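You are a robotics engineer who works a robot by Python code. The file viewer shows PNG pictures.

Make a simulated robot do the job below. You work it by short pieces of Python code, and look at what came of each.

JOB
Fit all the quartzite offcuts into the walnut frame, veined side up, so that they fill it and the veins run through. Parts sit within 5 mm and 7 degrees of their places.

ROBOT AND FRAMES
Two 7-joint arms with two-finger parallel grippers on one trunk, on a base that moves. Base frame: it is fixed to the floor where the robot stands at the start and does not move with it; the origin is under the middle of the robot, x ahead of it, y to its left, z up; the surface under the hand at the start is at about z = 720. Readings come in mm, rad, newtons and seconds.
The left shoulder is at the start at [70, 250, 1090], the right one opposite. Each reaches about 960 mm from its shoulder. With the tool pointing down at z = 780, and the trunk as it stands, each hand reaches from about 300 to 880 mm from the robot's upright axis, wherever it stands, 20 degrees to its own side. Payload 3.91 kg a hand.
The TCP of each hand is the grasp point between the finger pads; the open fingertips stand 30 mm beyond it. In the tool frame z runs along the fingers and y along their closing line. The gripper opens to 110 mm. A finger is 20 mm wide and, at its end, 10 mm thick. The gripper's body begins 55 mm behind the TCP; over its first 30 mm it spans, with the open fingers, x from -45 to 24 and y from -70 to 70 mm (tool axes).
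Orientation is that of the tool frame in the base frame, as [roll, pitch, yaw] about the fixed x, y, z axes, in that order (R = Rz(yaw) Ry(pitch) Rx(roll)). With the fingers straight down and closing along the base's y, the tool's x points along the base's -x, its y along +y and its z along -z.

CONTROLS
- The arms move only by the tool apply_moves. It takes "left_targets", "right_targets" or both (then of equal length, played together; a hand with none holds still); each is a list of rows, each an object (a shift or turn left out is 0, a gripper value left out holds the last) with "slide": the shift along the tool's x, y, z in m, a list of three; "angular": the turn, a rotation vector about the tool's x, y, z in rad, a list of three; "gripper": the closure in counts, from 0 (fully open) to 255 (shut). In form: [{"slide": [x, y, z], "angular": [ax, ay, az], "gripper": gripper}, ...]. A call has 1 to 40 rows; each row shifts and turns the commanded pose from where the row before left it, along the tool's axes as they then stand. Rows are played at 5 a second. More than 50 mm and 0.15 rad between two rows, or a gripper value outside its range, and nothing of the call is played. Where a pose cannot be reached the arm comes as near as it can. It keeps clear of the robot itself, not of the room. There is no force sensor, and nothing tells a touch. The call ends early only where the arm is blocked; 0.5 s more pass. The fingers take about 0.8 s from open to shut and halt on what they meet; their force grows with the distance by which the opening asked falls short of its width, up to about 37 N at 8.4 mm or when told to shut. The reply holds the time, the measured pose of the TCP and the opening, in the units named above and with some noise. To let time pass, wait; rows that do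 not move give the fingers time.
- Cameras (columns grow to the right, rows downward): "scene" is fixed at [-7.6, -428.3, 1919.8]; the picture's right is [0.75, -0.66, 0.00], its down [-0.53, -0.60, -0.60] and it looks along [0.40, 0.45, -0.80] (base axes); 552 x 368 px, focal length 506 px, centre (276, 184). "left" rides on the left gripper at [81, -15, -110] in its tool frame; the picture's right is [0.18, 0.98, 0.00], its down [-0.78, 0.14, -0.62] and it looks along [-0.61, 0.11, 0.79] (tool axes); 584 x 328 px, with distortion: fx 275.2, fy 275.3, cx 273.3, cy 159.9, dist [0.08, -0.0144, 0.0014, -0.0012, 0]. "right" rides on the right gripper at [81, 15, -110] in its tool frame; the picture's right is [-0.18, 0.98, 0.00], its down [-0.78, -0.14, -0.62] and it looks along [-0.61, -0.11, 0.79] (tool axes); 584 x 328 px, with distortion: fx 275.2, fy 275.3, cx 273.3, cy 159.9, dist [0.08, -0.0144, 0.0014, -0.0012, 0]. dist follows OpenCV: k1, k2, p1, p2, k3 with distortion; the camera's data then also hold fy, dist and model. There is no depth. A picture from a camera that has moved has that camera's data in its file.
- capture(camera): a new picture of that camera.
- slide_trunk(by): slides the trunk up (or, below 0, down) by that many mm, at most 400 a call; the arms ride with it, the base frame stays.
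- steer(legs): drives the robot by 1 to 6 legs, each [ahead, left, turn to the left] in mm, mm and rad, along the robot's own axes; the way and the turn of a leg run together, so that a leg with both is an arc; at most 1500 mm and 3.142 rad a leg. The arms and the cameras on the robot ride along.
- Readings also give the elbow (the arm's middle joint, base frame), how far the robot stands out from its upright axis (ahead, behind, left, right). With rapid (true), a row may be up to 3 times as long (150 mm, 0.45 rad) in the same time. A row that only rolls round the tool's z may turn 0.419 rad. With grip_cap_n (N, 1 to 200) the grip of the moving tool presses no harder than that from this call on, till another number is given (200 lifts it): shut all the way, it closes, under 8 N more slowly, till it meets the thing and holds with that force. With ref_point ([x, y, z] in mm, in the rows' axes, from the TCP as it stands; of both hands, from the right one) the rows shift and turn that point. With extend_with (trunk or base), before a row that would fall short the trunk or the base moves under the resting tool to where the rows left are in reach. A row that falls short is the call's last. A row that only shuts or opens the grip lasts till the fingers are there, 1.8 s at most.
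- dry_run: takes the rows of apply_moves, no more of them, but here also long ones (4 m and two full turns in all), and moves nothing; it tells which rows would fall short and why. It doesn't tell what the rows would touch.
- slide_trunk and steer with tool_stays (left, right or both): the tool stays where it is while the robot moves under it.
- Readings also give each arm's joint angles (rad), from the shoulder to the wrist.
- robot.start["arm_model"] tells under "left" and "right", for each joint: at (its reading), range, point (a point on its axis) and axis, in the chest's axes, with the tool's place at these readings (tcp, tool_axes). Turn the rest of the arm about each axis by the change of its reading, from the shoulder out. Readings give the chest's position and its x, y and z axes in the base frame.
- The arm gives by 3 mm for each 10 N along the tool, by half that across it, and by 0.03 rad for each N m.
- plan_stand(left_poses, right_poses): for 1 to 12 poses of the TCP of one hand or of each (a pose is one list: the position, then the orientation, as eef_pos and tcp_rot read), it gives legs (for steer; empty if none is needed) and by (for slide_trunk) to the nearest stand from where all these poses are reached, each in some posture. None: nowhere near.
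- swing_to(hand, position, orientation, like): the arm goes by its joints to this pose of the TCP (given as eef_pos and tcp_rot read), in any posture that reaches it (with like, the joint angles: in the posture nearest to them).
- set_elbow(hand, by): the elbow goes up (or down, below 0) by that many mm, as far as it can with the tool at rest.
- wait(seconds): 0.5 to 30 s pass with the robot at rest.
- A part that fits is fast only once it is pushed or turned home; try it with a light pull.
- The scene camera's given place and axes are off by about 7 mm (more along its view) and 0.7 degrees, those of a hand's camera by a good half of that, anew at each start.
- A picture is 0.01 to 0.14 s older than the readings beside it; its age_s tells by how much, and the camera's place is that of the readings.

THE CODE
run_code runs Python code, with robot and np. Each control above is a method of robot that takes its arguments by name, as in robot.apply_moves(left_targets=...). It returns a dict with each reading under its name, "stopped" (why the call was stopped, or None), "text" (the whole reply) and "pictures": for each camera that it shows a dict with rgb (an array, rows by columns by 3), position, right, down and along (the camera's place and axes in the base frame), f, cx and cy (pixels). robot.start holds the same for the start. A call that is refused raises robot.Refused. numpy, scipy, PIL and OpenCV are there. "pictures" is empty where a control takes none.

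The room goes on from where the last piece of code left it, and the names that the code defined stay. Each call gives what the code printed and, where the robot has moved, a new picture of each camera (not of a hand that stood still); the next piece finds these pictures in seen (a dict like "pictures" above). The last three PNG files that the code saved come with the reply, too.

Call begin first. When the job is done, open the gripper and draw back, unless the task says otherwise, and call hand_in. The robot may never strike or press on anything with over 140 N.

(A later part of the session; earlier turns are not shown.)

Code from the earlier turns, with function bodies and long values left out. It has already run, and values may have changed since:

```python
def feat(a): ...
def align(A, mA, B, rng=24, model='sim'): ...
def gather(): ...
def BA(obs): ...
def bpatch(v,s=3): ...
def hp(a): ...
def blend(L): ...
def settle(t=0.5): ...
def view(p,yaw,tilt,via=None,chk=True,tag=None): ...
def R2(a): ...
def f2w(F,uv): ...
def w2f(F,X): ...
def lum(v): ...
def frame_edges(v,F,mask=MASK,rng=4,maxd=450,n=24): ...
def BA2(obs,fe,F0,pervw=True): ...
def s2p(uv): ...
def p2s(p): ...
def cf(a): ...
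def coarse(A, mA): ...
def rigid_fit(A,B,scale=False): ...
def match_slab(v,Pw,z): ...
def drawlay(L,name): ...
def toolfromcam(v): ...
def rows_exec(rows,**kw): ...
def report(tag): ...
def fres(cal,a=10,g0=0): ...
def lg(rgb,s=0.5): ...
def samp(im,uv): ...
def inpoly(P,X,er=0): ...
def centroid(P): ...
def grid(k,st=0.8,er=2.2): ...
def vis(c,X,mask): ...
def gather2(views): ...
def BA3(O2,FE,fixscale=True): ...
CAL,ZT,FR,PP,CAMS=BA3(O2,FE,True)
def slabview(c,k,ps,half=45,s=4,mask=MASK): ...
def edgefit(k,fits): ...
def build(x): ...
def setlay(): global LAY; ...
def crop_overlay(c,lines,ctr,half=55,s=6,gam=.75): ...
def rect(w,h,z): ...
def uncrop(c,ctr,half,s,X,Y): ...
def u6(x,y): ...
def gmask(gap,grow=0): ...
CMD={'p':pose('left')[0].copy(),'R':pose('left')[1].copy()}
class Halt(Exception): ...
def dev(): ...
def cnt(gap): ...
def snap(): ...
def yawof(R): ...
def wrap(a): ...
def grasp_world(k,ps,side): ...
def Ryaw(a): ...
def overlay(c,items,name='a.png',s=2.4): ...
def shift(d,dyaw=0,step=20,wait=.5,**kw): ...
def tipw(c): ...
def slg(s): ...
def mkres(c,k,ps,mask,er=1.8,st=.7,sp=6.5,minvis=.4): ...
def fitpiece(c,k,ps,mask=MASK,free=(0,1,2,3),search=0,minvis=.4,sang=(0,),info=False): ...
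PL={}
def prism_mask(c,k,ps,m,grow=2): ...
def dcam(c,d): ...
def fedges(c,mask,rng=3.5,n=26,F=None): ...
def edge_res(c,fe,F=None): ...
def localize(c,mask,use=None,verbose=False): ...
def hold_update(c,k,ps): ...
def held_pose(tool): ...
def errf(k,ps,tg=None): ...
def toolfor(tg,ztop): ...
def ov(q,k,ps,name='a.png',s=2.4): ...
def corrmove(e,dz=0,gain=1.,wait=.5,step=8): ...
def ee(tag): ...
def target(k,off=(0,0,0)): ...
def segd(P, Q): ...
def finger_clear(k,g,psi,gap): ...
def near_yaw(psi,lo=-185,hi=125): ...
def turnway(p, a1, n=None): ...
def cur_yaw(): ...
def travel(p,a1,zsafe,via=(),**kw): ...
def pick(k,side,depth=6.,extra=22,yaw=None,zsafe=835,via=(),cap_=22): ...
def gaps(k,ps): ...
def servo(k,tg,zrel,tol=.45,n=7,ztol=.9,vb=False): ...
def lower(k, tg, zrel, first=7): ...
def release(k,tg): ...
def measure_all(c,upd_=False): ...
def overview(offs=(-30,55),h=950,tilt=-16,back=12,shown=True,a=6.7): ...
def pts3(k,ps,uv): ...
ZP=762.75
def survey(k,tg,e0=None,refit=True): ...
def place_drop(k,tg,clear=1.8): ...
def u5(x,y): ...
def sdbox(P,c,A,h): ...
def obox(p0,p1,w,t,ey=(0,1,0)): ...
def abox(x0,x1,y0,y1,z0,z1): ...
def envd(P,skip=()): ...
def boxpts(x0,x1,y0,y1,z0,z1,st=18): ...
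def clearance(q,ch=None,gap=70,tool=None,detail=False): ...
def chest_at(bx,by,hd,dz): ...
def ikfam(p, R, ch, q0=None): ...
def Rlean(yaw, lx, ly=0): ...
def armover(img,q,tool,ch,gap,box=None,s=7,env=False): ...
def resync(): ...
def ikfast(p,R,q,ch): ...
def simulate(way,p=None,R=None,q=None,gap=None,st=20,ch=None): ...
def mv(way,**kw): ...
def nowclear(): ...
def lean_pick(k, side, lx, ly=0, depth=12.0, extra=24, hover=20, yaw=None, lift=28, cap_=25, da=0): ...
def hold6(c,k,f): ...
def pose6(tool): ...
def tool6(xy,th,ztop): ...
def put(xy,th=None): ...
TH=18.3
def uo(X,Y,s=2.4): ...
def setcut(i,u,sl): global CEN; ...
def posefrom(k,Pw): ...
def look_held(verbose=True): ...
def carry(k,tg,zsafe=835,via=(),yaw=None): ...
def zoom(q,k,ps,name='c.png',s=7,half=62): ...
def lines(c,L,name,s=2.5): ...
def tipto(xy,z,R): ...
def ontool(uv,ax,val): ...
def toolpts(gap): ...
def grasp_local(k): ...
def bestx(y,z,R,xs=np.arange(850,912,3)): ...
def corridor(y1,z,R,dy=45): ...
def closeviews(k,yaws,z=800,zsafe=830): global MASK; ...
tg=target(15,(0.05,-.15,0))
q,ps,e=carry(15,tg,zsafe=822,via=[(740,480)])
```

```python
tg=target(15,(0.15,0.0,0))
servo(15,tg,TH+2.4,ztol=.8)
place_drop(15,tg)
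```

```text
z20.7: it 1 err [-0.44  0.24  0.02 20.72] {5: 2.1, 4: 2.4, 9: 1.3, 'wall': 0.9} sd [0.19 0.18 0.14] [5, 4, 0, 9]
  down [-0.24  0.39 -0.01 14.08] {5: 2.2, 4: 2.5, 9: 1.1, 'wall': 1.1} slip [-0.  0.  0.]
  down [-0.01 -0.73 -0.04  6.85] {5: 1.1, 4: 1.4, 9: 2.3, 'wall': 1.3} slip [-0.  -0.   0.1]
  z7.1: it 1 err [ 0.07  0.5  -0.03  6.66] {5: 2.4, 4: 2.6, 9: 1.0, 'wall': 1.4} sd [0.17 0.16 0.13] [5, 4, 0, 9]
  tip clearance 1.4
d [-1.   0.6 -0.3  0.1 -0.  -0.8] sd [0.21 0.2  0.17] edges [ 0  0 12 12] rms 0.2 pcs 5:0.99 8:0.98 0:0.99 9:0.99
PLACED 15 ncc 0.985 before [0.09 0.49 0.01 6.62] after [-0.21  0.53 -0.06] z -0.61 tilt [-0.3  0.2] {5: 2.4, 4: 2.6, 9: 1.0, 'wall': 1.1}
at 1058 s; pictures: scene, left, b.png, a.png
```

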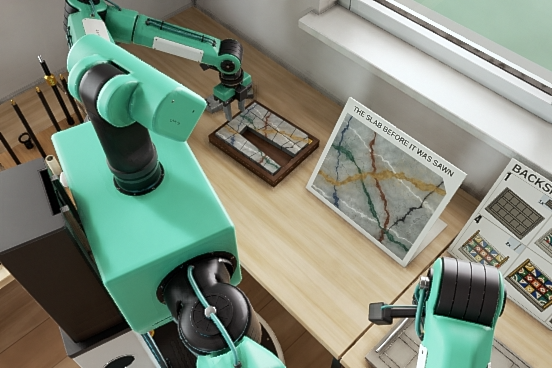

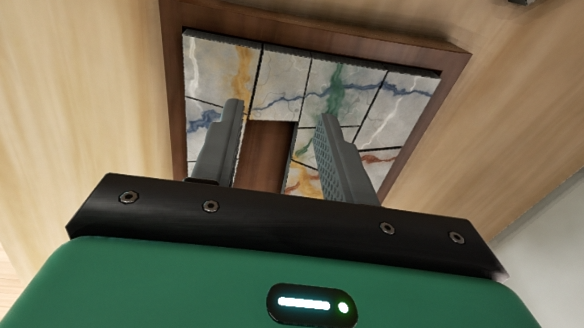

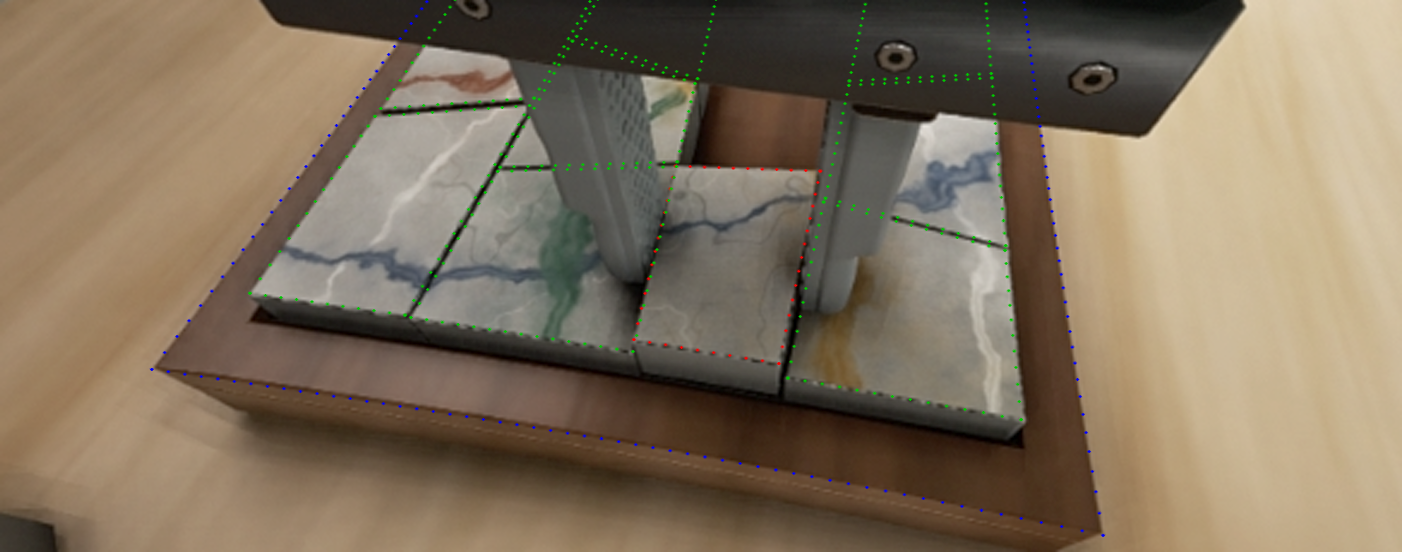

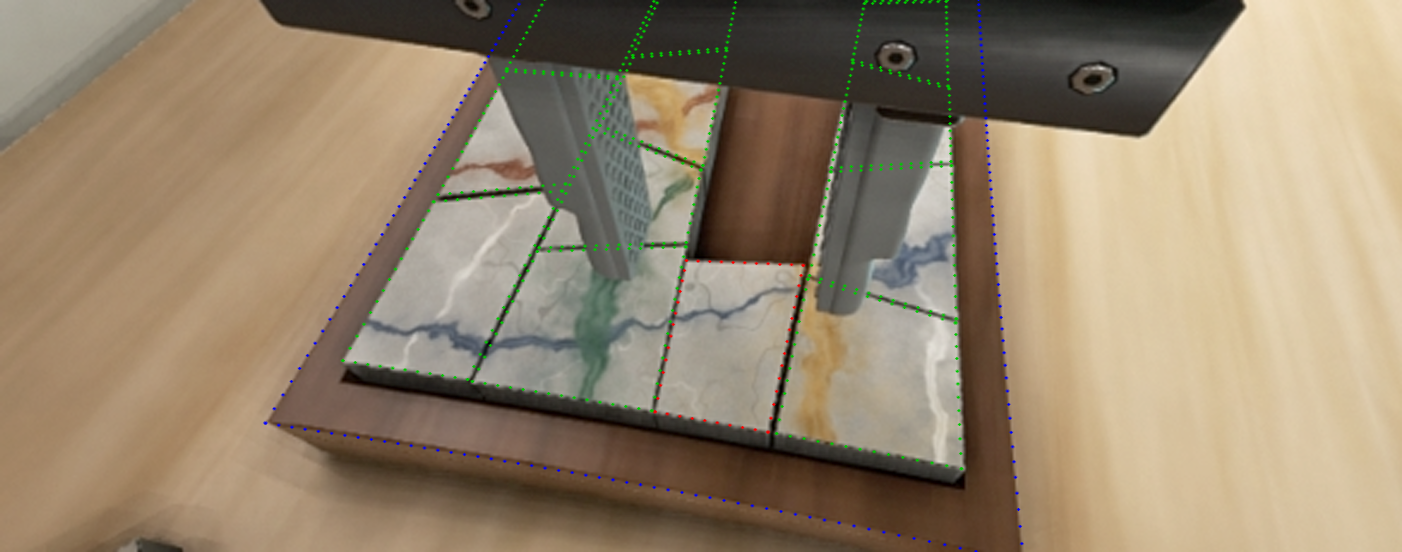

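```python
print(np.degrees(grasp_world(1,PP[1],1)[1]),np.degrees(grasp_world(1,target(1),1)[1]),gaps(1,target(1)))
pick(1,1,depth=5.7,zsafe=825)
tg=target(1,(-.1,0,0));print(gaps(1,tg))
q,ps,e=carry(1,tg,zsafe=822)
zoom(q,1,ps)
```

```text
47.119593883969365 95.77585698945839 {4: 2.1, 7: 2.0, 12: 1.9, 8: 1.7, 9: 1.8, 15: 1.7}
pick 1 yaw 47 clear (np.float64(50.6), 'frame')
  before closing [0.7 0.4 0.5] q [0.904, 1.265, -1.281, 1.285, 1.485, -1.182, 1.07]
  held gap 43.9 w 42.3 ncc 0.977 p [ 0.1  0.  22.2] depth 6.1 tilt [-0.3  0. ]
{4: 2.1, 7: 2.0, 12: 1.9, 8: 1.7, 9: 1.8, 15: 1.6}
  z20.7: it 4 err [-0.44 -0.12  0.12 20.06] {4: 1.9, 7: 1.9, 12: 2.0, 8: 1.7, 9: 1.9, 15: 1.1} sd [0.17 0.15 0.11] [4, 7, 13, 12, 8, 0]
at 1076 s; pictures: scene, left, a.png, c.png
```

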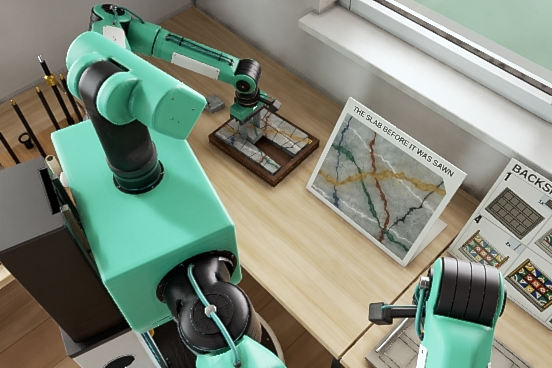

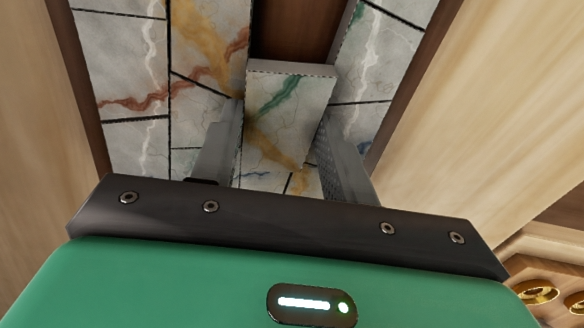

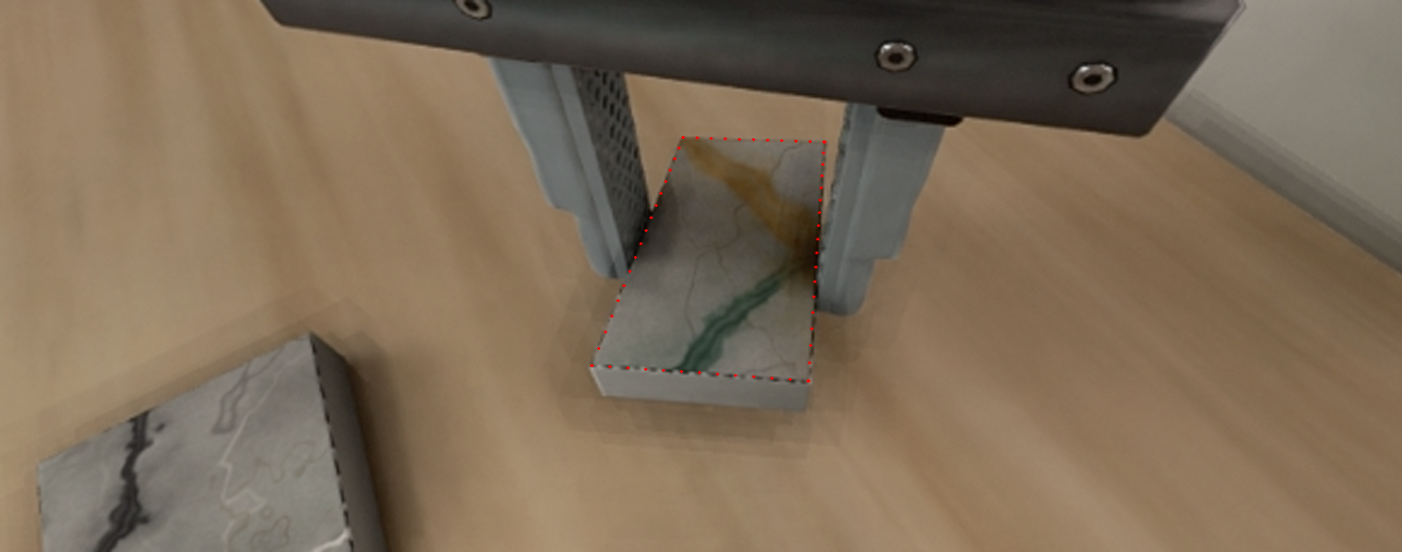

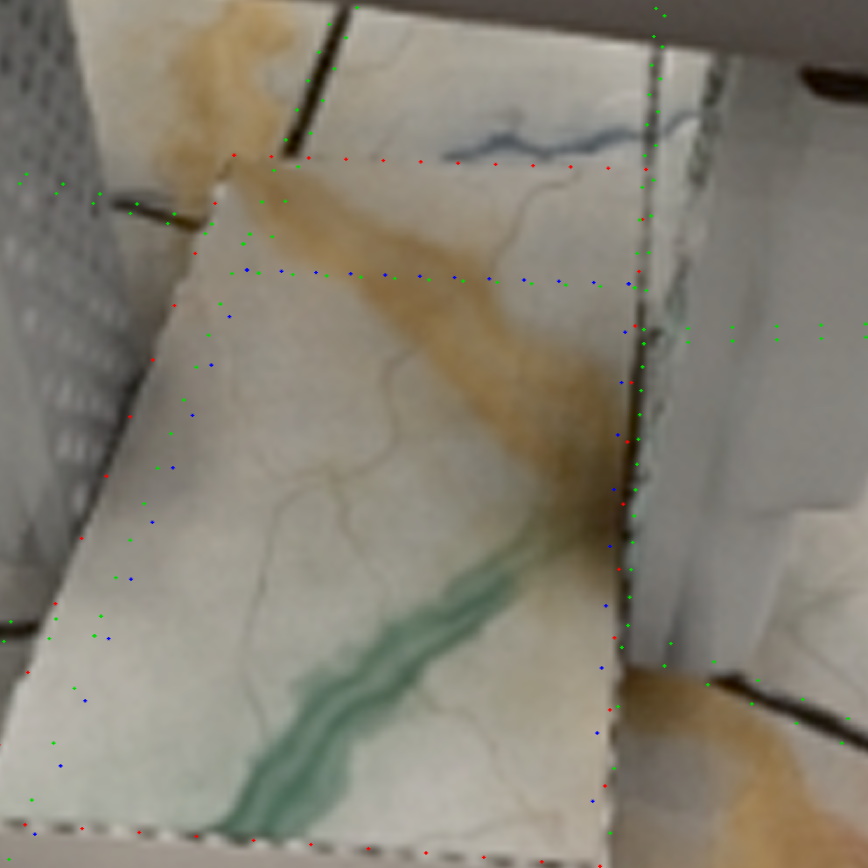

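```python
tg=target(1,(-.45,0,0));print(gaps(1,tg))
place_drop(1,tg)
```

```text
{4: 2.1, 7: 1.9, 12: 1.9, 8: 1.6, 9: 1.7, 15: 1.2}
  down [-0.8  -0.31  0.1  13.65] {4: 1.7, 7: 1.6, 12: 2.2, 8: 1.9, 9: 2.1, 15: 0.3} slip [-0.2  0.   0.3]
  down [-0.08 -0.2   0.08  7.77] {4: 1.9, 7: 1.8, 12: 2.1, 8: 1.8, 9: 2.0, 15: 1.1} slip [-0.2  0.   0.3]
  z8.1: it 0 err [-0.09 -0.2   0.09  7.77] {4: 1.9, 7: 1.8, 12: 2.1, 8: 1.8, 9: 2.0, 15: 1.1} sd [0.16 0.14 0.11] [4, 7, 13, 12, 8, 0]
  tip clearance 1.9
d [-0.2 -0.8 -0.1 -1.  -0.9  0.4] sd [0.19 0.16 0.14] edges [ 0  0 12  9] rms 0.3 pcs 5:0.98 4:0.97 7:0.98 13:0.99 12:0.99 8:0.99 0:0.97 15:0.96
PLACED 1 ncc 0.995 before [-0.09 -0.2   0.1   7.76] after [-0.02  0.17  0.08] z -0.43 tilt [-0.4 -0.5] {4: 2.2, 7: 2.1, 12: 1.7, 8: 1.5, 9: 1.6, 15: 1.2}
at 1082 s; pictures: scene, left, b.png, a.png
```

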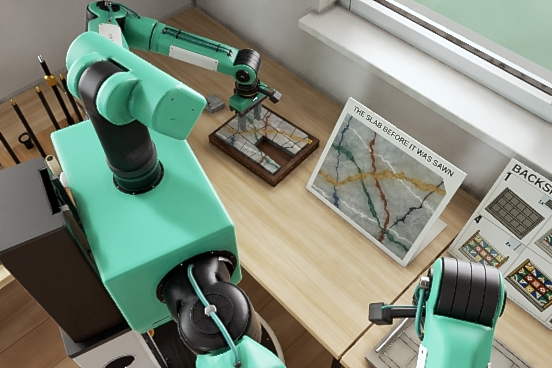

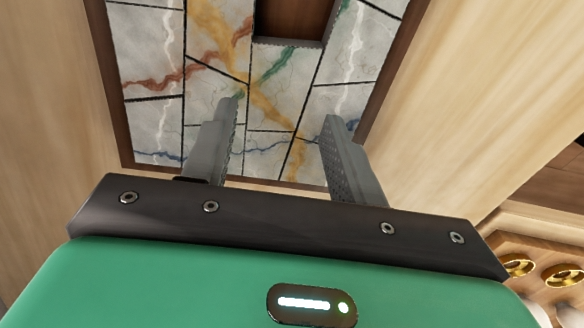

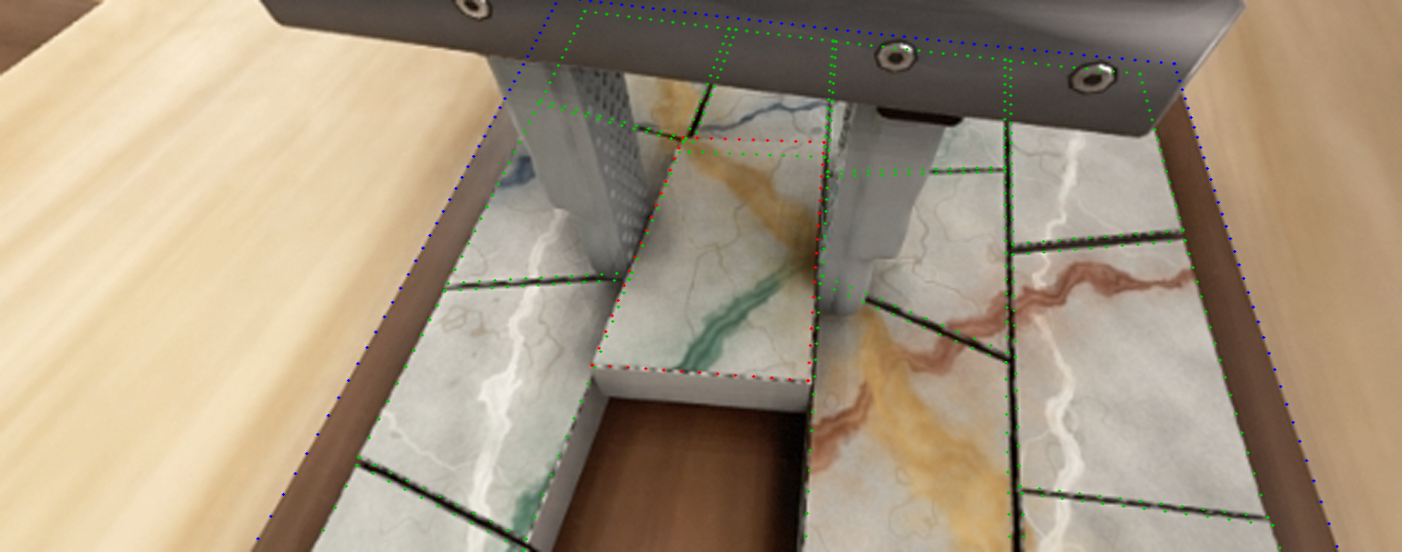

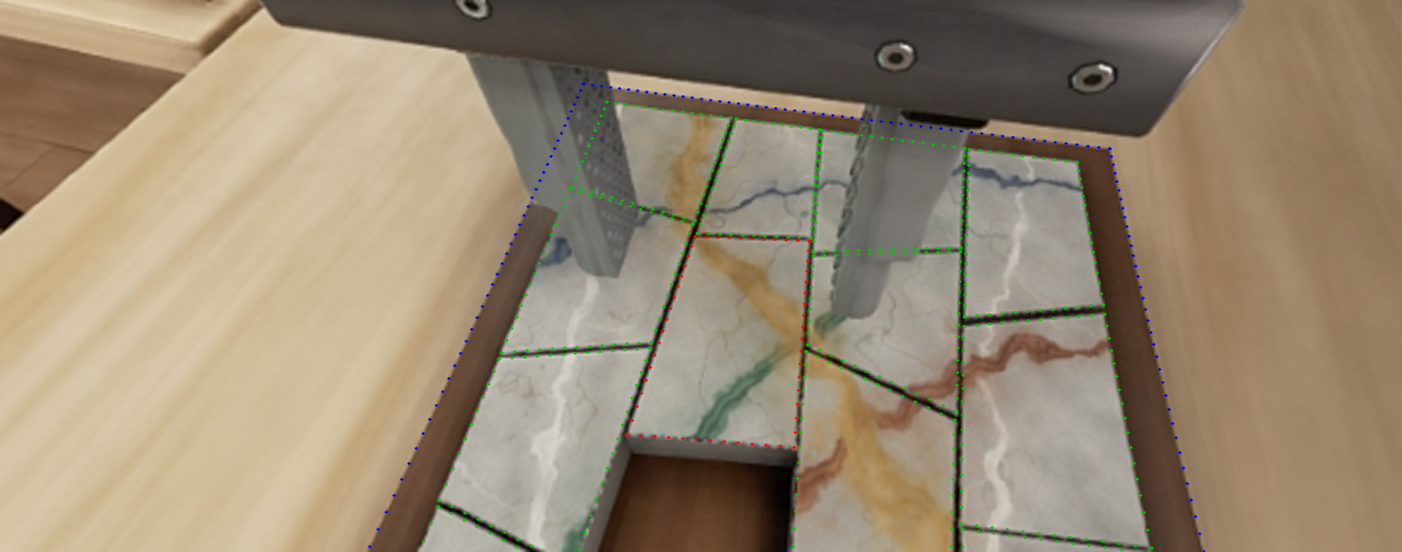

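```python
print(np.degrees(grasp_world(6,PP[6],-1)[1]),np.degrees(grasp_world(6,target(6),-1)[1]),gaps(6,target(6)))
pick(6,-1,depth=5.7,zsafe=825)
tg=target(6,(-.55,-.15,0));print(gaps(6,tg))
q,ps,e=carry(6,tg,zsafe=822)
zoom(q,6,ps)
```

```text
11.561751657767926 -84.0662065994544 {7: 2.2, 8: 1.4, 14: 1.8, 17: 1.8, 1: 2.3}
pick 6 yaw 12 clear (np.float64(70.2), 'frame')
  before closing [-0.4  0.6  0.1] q [0.679, 1.878, -1.686, 2.157, 1.134, -0.634, 0.929]
  held gap 51.8 w 49.8 ncc 0.986 p [ 2.   0.  22.7] depth 5.6 tilt [-0.5 -0. ]
{7: 2.0, 8: 1.6, 14: 1.9, 17: 1.6, 1: 1.7}
  z20.7: it 1 err [ 0.06  0.09  0.21 20.29] {7: 2.0, 8: 1.5, 14: 1.7, 17: 1.7, 1: 1.8} sd [0.15 0.15 0.12] [7, 11, 10, 13, 8, 17, 1]
at 1096 s; pictures: scene, left, a.png, c.png
```

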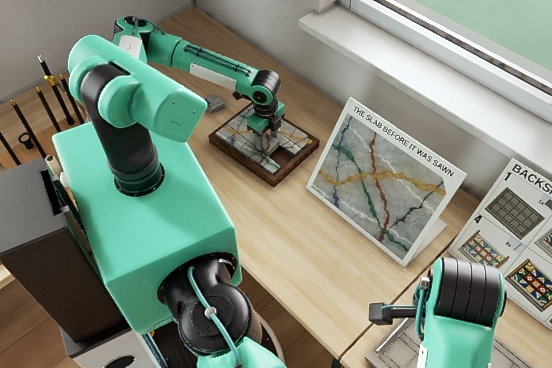

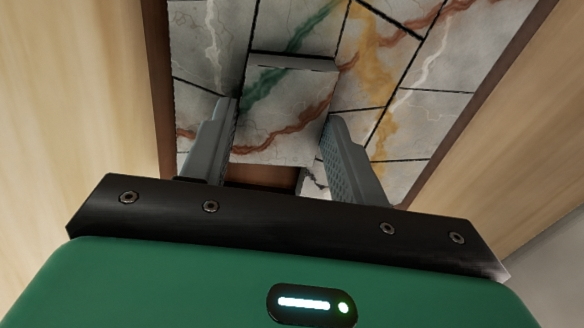

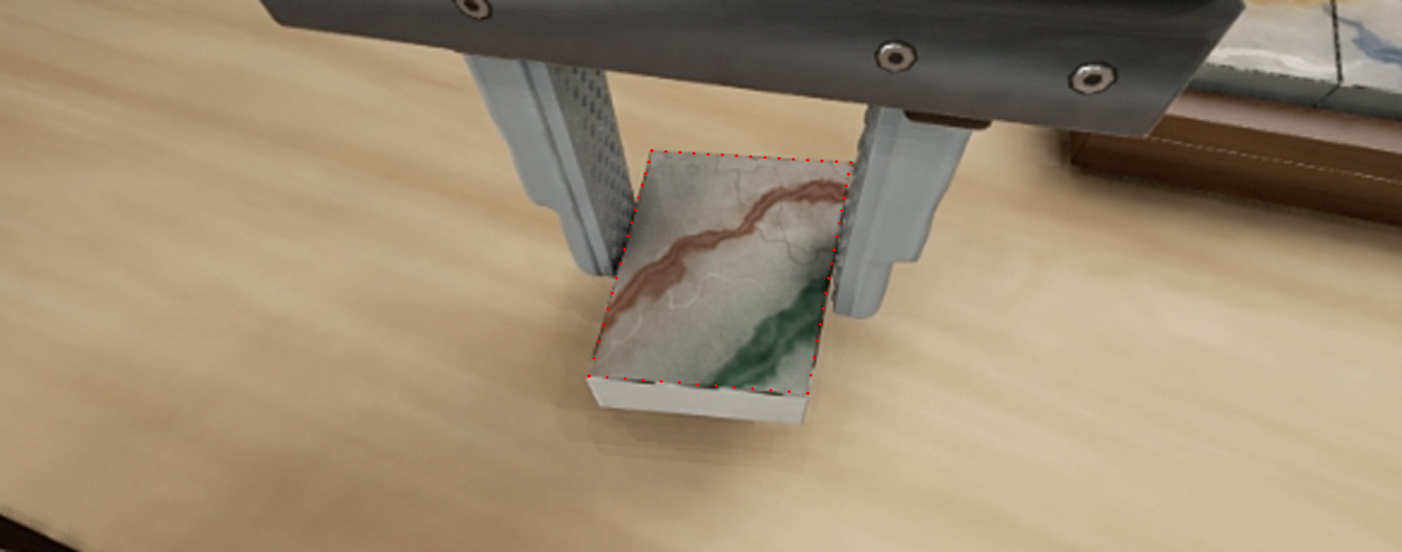

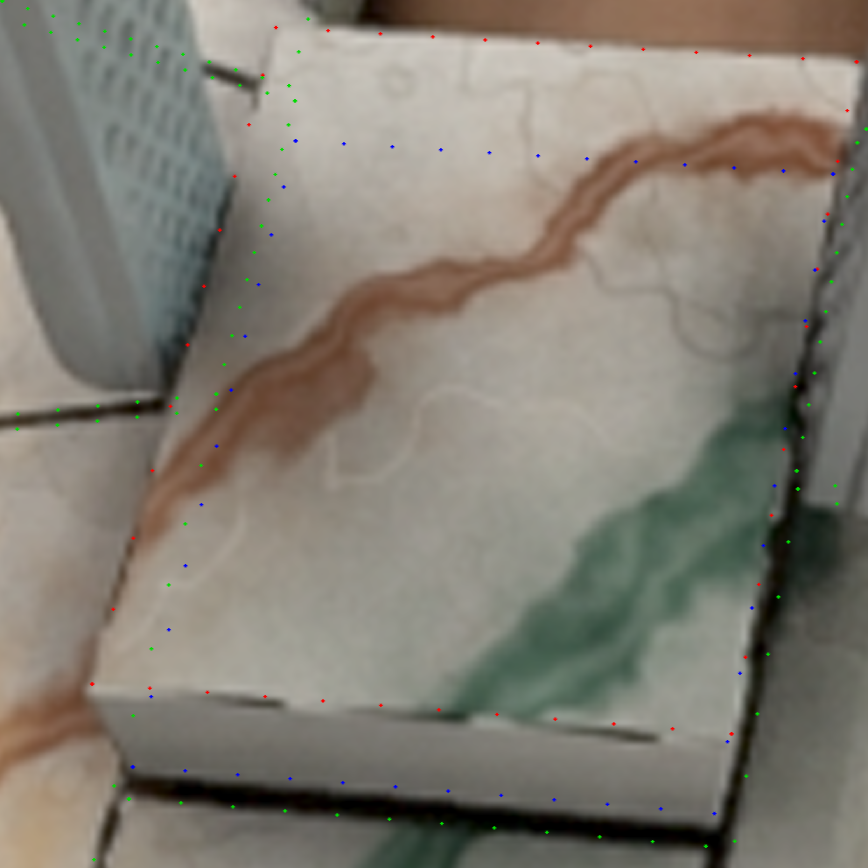

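```python
tg=target(6,(-.7,-.15,0));print(gaps(6,tg))
place_drop(6,tg)
print(gaps(3,target(3)))
```

```text
{7: 2.0, 8: 1.6, 14: 1.9, 17: 1.6, 1: 1.5}
  down [ 0.28  0.68  0.23 13.09] {7: 2.6, 8: 0.9, 14: 1.1, 17: 2.3, 1: 1.9} slip [ 0.  -0.  -0.1]
  down [0.21 0.11 0.25 7.79] {7: 2.0, 8: 1.5, 14: 1.7, 17: 1.7, 1: 1.8} slip [-0.   0.   0.1]
  z7.6: it 0 err [0.2  0.11 0.26 7.81] {7: 2.0, 8: 1.5, 14: 1.7, 17: 1.7, 1: 1.7} sd [0.14 0.14 0.11] [7, 10, 13, 8, 17, 1]
  tip clearance 2.0
d [-0.7 -0.6  0.6 -0.2 -0.1  1.7] sd [0.17 0.18 0.14] edges [ 0  0 13  9] rms 0.2 pcs 7:0.98 10:0.99 13:0.99 8:0.98 14:0.97 17:0.99 16:0.98 1:0.99
PLACED 6 ncc 0.993 before [0.2  0.11 0.25 7.8 ] after [ 0.75 -0.31  0.21] z 0.22 tilt [0.2 0.7] {7: 1.6, 8: 1.9, 14: 2.1, 17: 1.3, 1: 2.3}
{2: 2.1, 14: 1.8, 17: 1.5, 16: 2.2, 6: 1.2, 'wall': 1.2}
at 1102 s; pictures: scene, left, b.png, a.png
```

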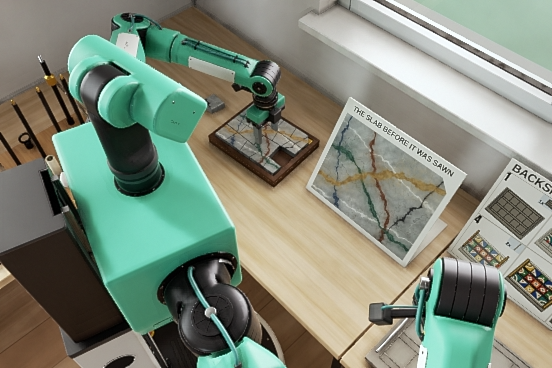

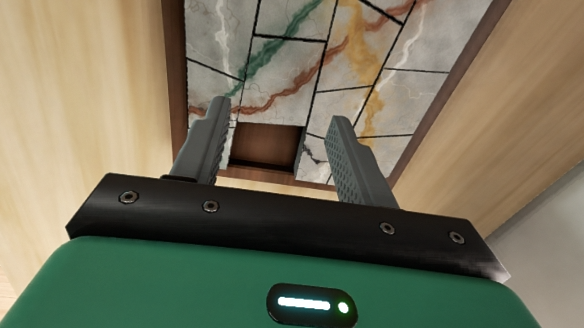

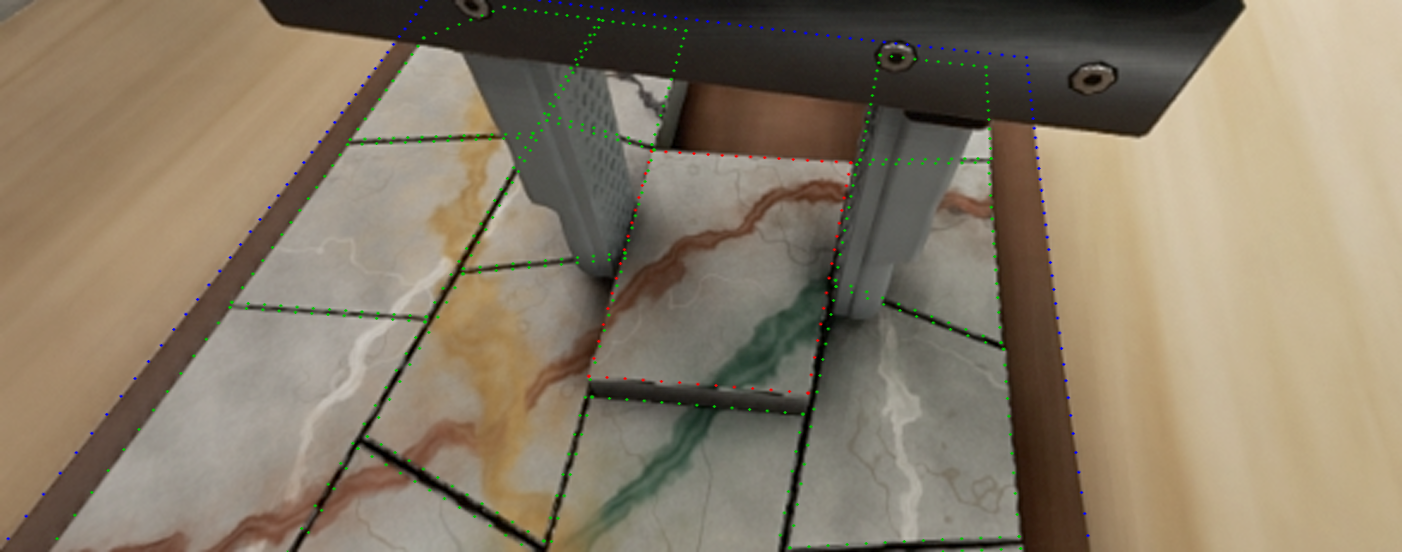

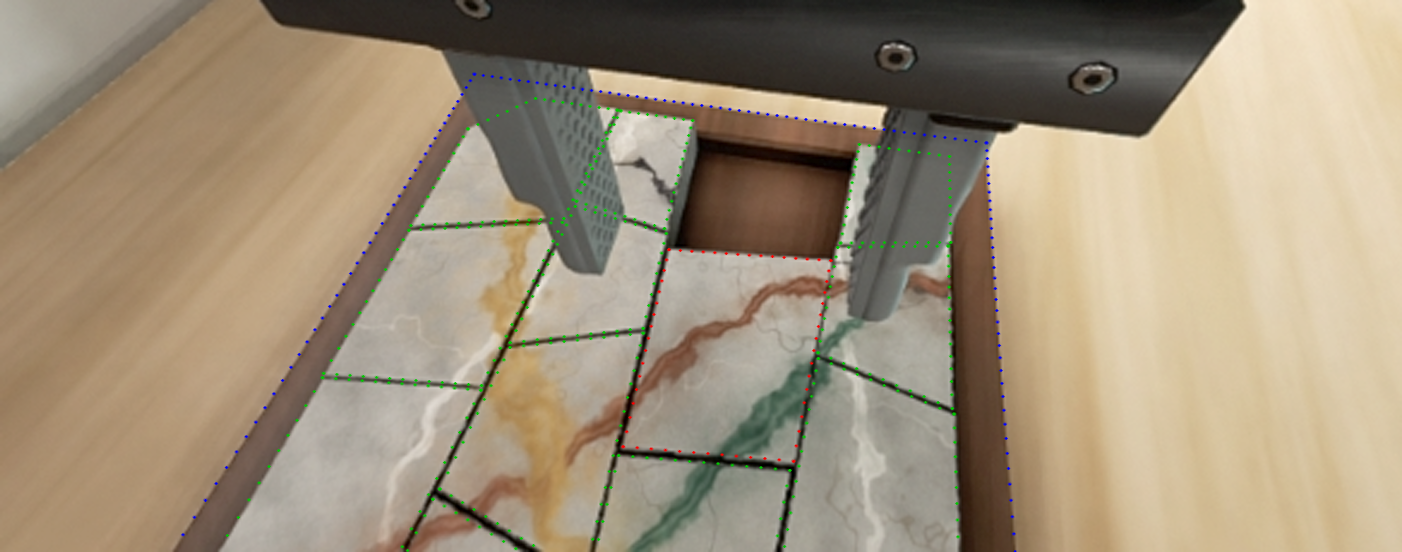

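```python
print(np.degrees(grasp_world(3,PP[3],-1)[1]),np.degrees(grasp_world(3,target(3),-1)[1]))
pick(3,-1,depth=5.7,zsafe=825)
tg=target(3,(.4,.2,0));print(gaps(3,tg))
q,ps,e=carry(3,tg,zsafe=822)
zoom(q,3,ps)
```

```text
-2.755674498152914 -84.16138319511462
pick 3 yaw -3 clear (np.float64(48.0), 'frame')
  before closing [0.3 0.5 0. ] q [0.653, 1.56, -1.243, 1.653, 1.503, -0.983, 0.307]
  held gap 58.6 w 56.9 ncc 0.989 p [ 0.4  0.6 22.6] depth 5.7 tilt [-0.6  0.6]
{2: 2.4, 14: 1.6, 17: 1.8, 16: 2.0, 6: 1.6, 'wall': 0.8}
  z20.7: it 6 err [-0.29 -0.55 -0.06 20.16] {2: 1.8, 14: 2.1, 17: 1.2, 16: 2.6, 6: 1.2, 'wall': 1.1} sd [0.15 0.15 0.12] [11, 10, 2, 14, 17, 16, 6]
at 1123 s; pictures: scene, left, a.png, c.png
```

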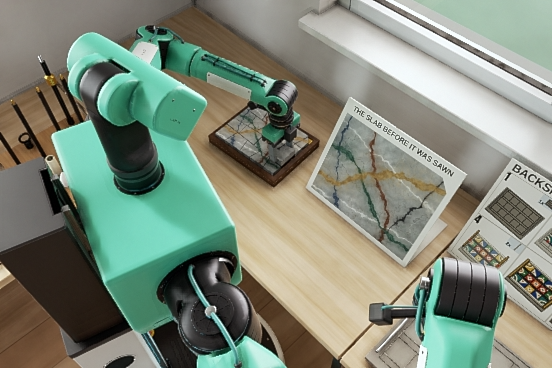

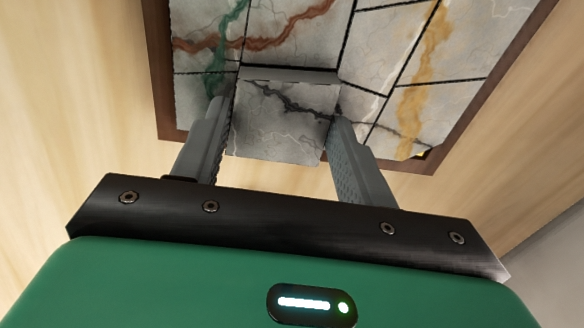

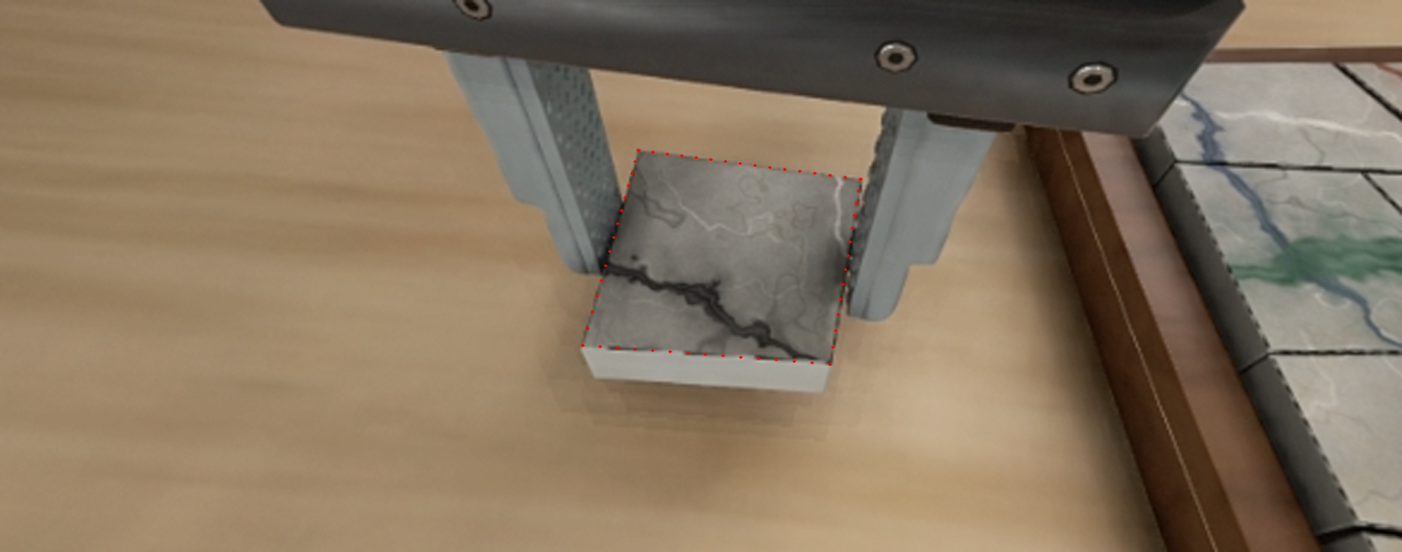

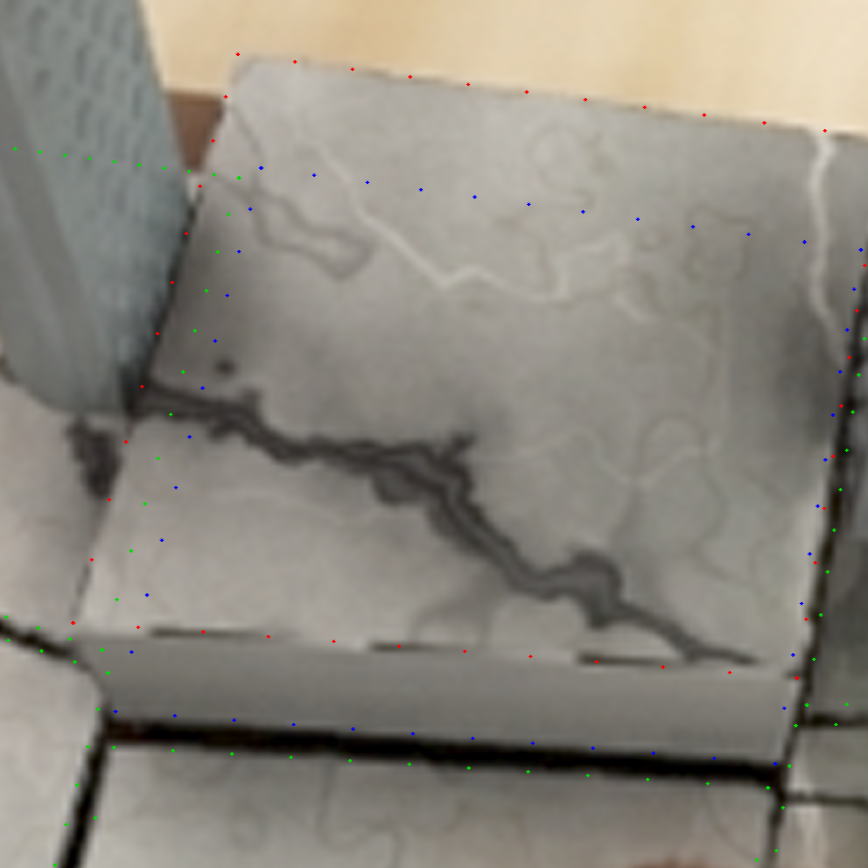

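```python
tg=target(3,(.3,.0,0))
q,ps,e=lower(3,tg,13.5)
tg=target(3,(-.25,.1,0));print(gaps(3,tg))
q,ps,e=servo(3,tg,12.5,tol=.4,n=5)
zoom(q,3,ps)
```

```text
down [ 0.47 -0.07 -0.05 13.53] {2: 2.1, 14: 1.8, 17: 1.5, 16: 2.3, 6: 1.9, 'wall': 0.4} slip [ 0. -0. -0.]
  z13.5: it 0 err [ 0.47 -0.07 -0.05 13.53] {2: 2.1, 14: 1.8, 17: 1.5, 16: 2.3, 6: 1.9, 'wall': 0.4} sd [0.14 0.14 0.11] [11, 10, 2, 14, 17, 16, 6]
{2: 2.2, 14: 1.6, 17: 1.6, 16: 2.1, 6: 0.9, 'wall': 1.5}
  z12.5: it 3 err [ 0.33 -0.01 -0.01 12.78] {2: 2.2, 14: 1.7, 17: 1.6, 16: 2.1, 6: 1.2, 'wall': 1.1} sd [0.14 0.14 0.11] [11, 10, 2, 14, 17, 16, 6]
at 1127 s; pictures: scene, left, c.png
```

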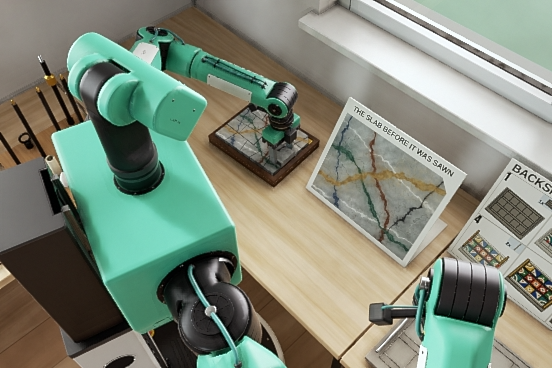

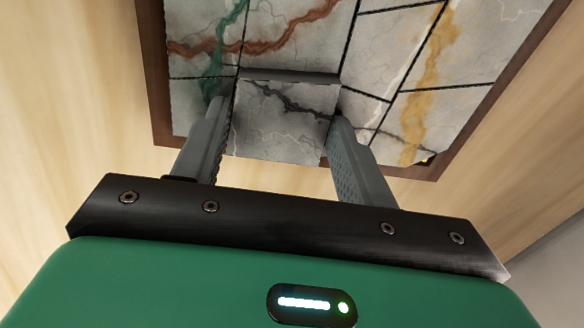

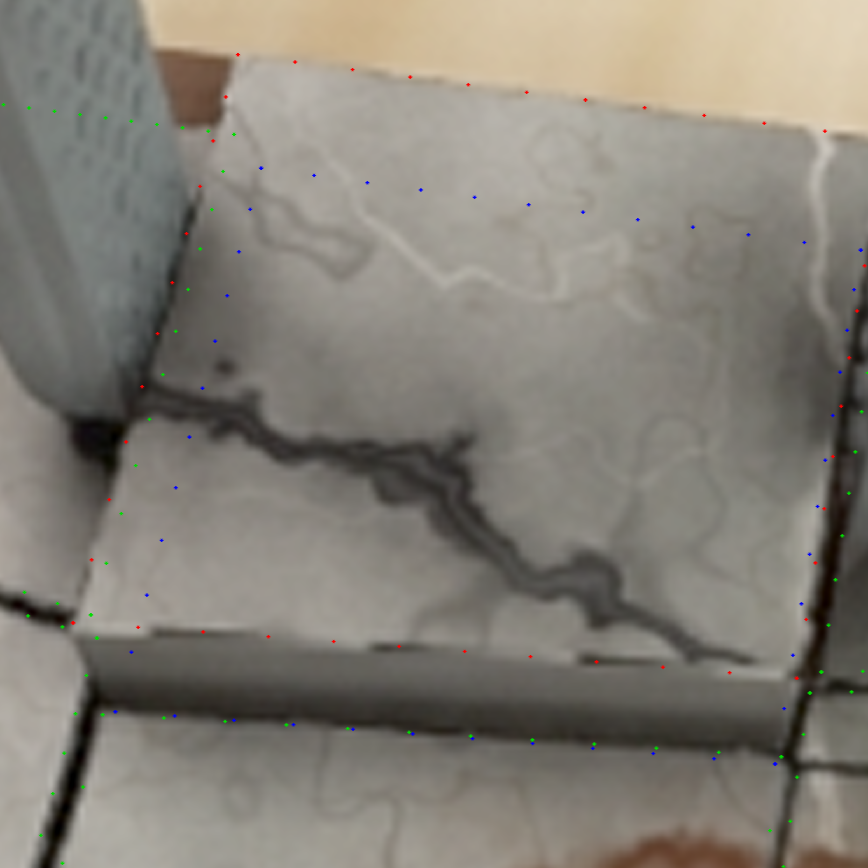

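```python
tg=target(3,(-.4,.1,0))
place_drop(3,tg)
```

```text
down [ 0.51 -0.68 -0.04  7.38] {2: 1.6, 14: 2.3, 17: 1.0, 16: 2.8, 6: 1.2, 'wall': 1.1} slip [ 0. -0. -0.]
  z7.7: it 1 err [-0.43  0.12 -0.03  7.23] {2: 2.3, 14: 1.5, 17: 1.7, 16: 1.9, 6: 0.3, 'wall': 2.0} sd [0.14 0.13 0.11] [11, 10, 2, 14, 17, 16, 6]
  tip clearance 1.3
d [-0.6 -0.   0.4 -0.2  0.   0.2] sd [0.18 0.18 0.14] edges [12  0 11  8] rms 0.2 pcs 11:0.99 10:1.00 2:0.99 14:0.99 17:1.00 16:0.99 6:0.99
PLACED 3 ncc 0.992 before [-0.43  0.11 -0.03  7.24] after [ 0.15 -0.17  0.03] z 0.51 tilt [0.4 0.9] {2: 2.1, 14: 1.8, 17: 1.4, 16: 2.2, 6: 0.9, 'wall': 1.4}
at 1133 s; pictures: scene, left, b.png, a.png
```

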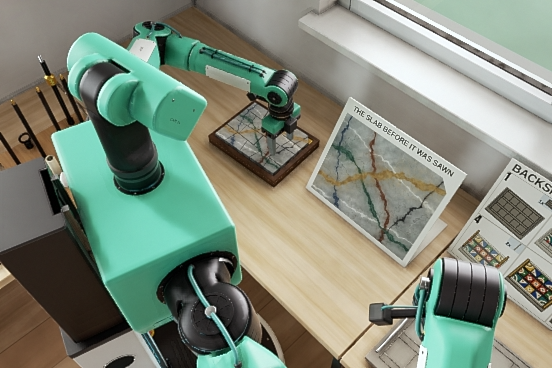

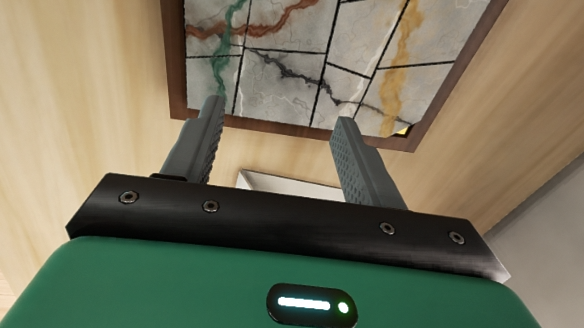

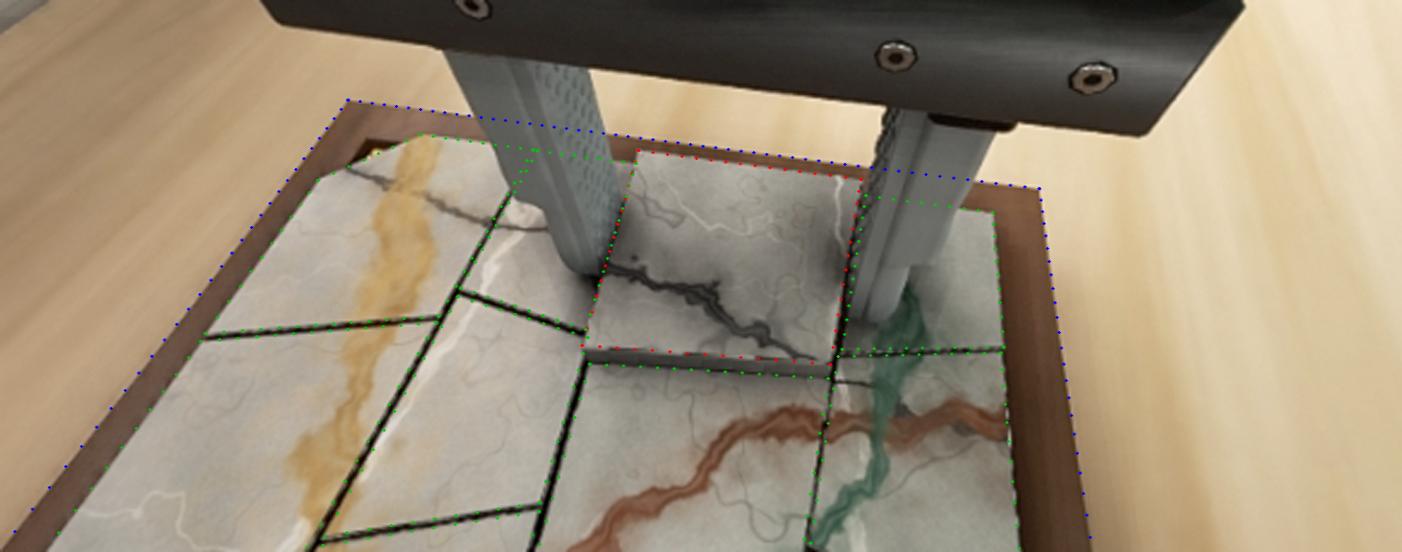

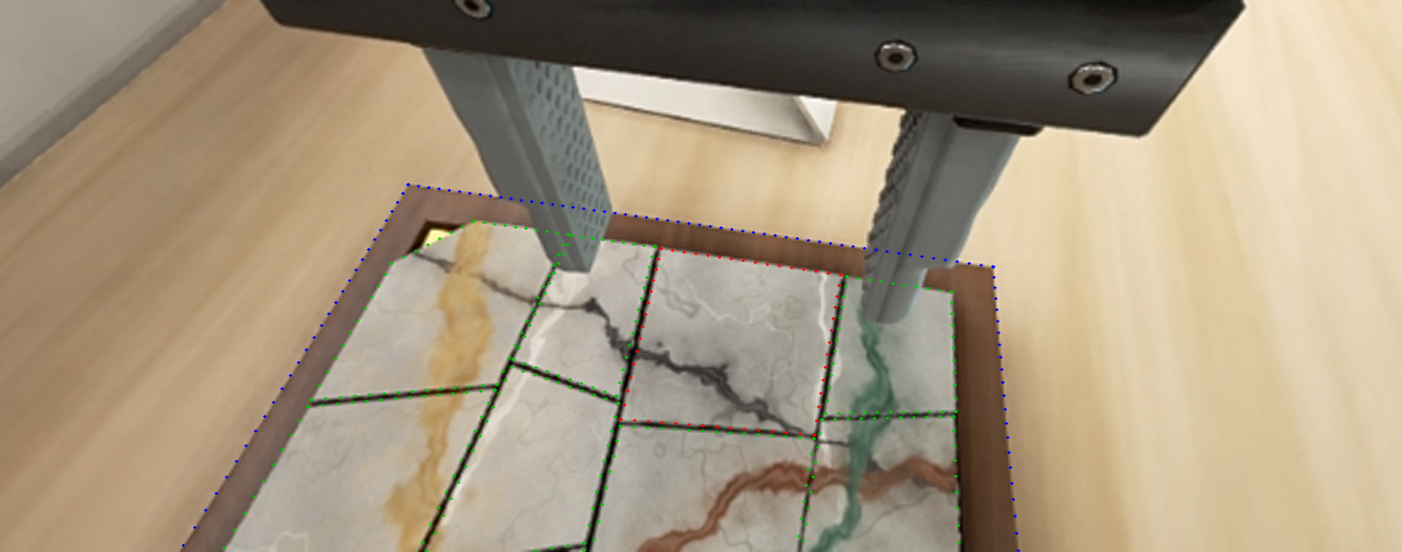

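```python
q=overview()
print()
print(len(PL),PP)
for k in sorted(PL):
    f=fitpiece(q,k,np.r_[PL[k],0,0],q['mask'],free=range(6))
    print(k,None if f is None else (round(f[0][3]-ZP,1),np.degrees(f[0][4:]).round(1),f[1],f[2]))
```

```text
d [-0.1  0.3  0.6  0.2  0.  -0.1] sd [0.4  0.38 0.3 ] edges [12 26 21  0] rms 0.1 pcs  [0, 1, 3, 4, 5, 6, 7, 8, 9, 10, 12, 13, 14, 15]
d [-0.8 -0.6 -0.3 -0.4  0.2  1.2] sd [0.38 0.36 0.28] edges [22 17 22  7] rms 0.2 pcs  [1, 3, 4, 5, 6, 7, 8, 10, 11, 12, 13, 14, 15, 16, 17]
5 err [-0.09 -0.03 -0.24] change [-0.05 -0.14 -0.15] spread [0.08 0.13]
4 err [-0.51 -0.17 -0.14] change [-0.02  0.04 -0.08] spread [0.02 0.08]
7 err [-0.66 -0.08 -0.16] change [-0.27  0.08 -0.2 ] spread [0.05 0.1 ]
11 err [ 0.47  0.34 -0.12] change [0.25 0.04 0.09] spread [0. 0.]
10 err [0.75 0.08 0.13] change [ 0.16 -0.03  0.  ] spread [0.05 0.01]
13 err [ 1.53 -0.46  0.11] change [ 0.13  0.02 -0.02] spread [0.03 0.04]
12 err [-0.12 -0.05  0.23] change [0.09 0.02 0.  ] spread [0.01 0.03]
8 err [ 0.25 -0.08  0.06] change [0.09 0.42 0.21] spread [0.05 0.05]
0 err [ 0.4  -0.44  0.07] change [ 0.    0.07 -0.08] spread [0. 0.]
9 err [ 0.18 -0.16 -0.06] change [0.02 0.02 0.  ] spread [0. 0.]
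2 not seen
14 err [-0.22  0.13  0.08] change [ 0.1  -0.07 -0.08] spread [0.08 0.03]
17 err [-0.31  0.16 -0.1 ] change [-0.03 -0.14 -0.08] spread [0. 0.]
16 err [ 0.    0.44 -0.22] change [ 0.11 -0.24 -0.17] spread [0. 0.]
15 err [-0.28  0.52  0.03] change [-0.22 -0.01  0.09] spread [0.08 0.07]
1 err [-0.55  0.2   0.08] change [-0.08  0.03 -0.01] spread [0.   0.07]
6 err [ 0.01 -0.47  0.13] change [-0.04 -0.   -0.08] spread [0.08 0.06]
3 err [-0.17 -0.16  0.  ] change [ 0.08 -0.09 -0.03] spread [0.18 0.05]
5 {4: 1.4, 15: 2.4, 'wall': 0.9}; 4 {5: 1.4, 7: 1.7, 15: 2.6, 1: 2.2, 'wall': 0.8}; 7 {4: 1.7, 17: 1.6, 1: 2.0, 6: 1.6, 'wall': 0.9}; 11 {10: 1.7, 14: 2.0, 16: 1.6, 'wall': 0.8}; 10 {11: 1.7, 13: 1.3, 8: 2.2, 14: 1.9, 'wall': 1.0}; 13 {10: 1.3, 12: 1.6, 8: 1.8, 0: 3.1, 'wall': 1.5}; 12 {13: 1.6, 8: 2.2, 0: 1.7, 9: 1.5, 1: 1.7}; 8 {10: 2.2, 13: 1.8, 12: 2.2, 14: 1.3, 1: 1.7, 6: 2.4}; 0 {13: 3.1, 12: 1.7, 9: 1.7, 'wall': 1.5}; 9 {12: 1.5, 0: 1.7, 15: 1.0, 1: 1.6, 'wall': 1.3}; 2 {17: 1.5, 3: 2.0, 'wall': 0.7}; 14 {11: 2.0, 10: 1.9, 8: 1.3, 16: 1.6, 6: 2.1, 3: 1.8}; 17 {7: 1.6, 2: 1.5, 6: 1.4, 3: 1.5, 'wall': 1.3}; 16 {11: 1.6, 14: 1.6, 3: 2.0, 'wall': 1.1}; 15 {5: 2.4, 4: 2.6, 9: 1.0, 1: 1.4, 'wall': 0.9}; 1 {4: 2.2, 7: 2.0, 12: 1.7, 8: 1.7, 9: 1.6, 15: 1.4, 6: 2.3}; 6 {7: 1.6, 8: 2.4, 14: 2.1, 17: 1.4, 1: 2.3, 3: 1.1}; 3 {2: 2.0, 14: 1.8, 17: 1.5, 16: 2.0, 6: 1.1, 'wall': 1.4}; 
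18 {}
0 None
1 (np.float64(-1.1), array([ 0.2, -0.5]), 0.99, 1.0)
2 (np.float64(0.7), array([2.9, 7.4]), 0.99, 0.79)
3 (np.float64(1.8), array([4.3, 2.9]), 0.982, 1.0)
4 (np.float64(-0.3), array([ 0. , -0.2]), 0.991, 1.0)
5 (np.float64(-0.6), array([-0.4, -0.4]), 0.991, 1.0)
6 (np.float64(0.6), array([ 0. , -1.4]), 0.987, 1.0)
7 (np.float64(0.5), array([-0.7, -0.6]), 0.973, 1.0)
8 (np.float64(-1.0), array([0.5, 0. ]), 0.989, 1.0)
9 (np.float64(2.3), array([-0.3,  0.3]), 0.976, 0.41)
10 (np.float64(-0.1), array([-0.2,  1.9]), 0.98, 1.0)
11 (np.float64(0.7), array([1.2, 0.1]), 0.988, 1.0)
12 (np.float64(-1.0), array([-0.4,  1. ]), 0.981, 0.84)
13 (np.float64(-1.7), array([1.2, 1.5]), 0.979, 1.0)
14 (np.float64(-2.3), array([-0. , -0.8]), 0.958, 1.0)
15 (np.float64(0.2), array([ 0.4, -0.4]), 0.974, 1.0)
16 (np.float64(3.6), array([1.9, 1.2]), 0.977, 1.0)
17 (np.float64(0.5), array([-1.8, -1.2]), 0.988, 0.99)
at 1140 s; pictures: scene, left, ov.png
```

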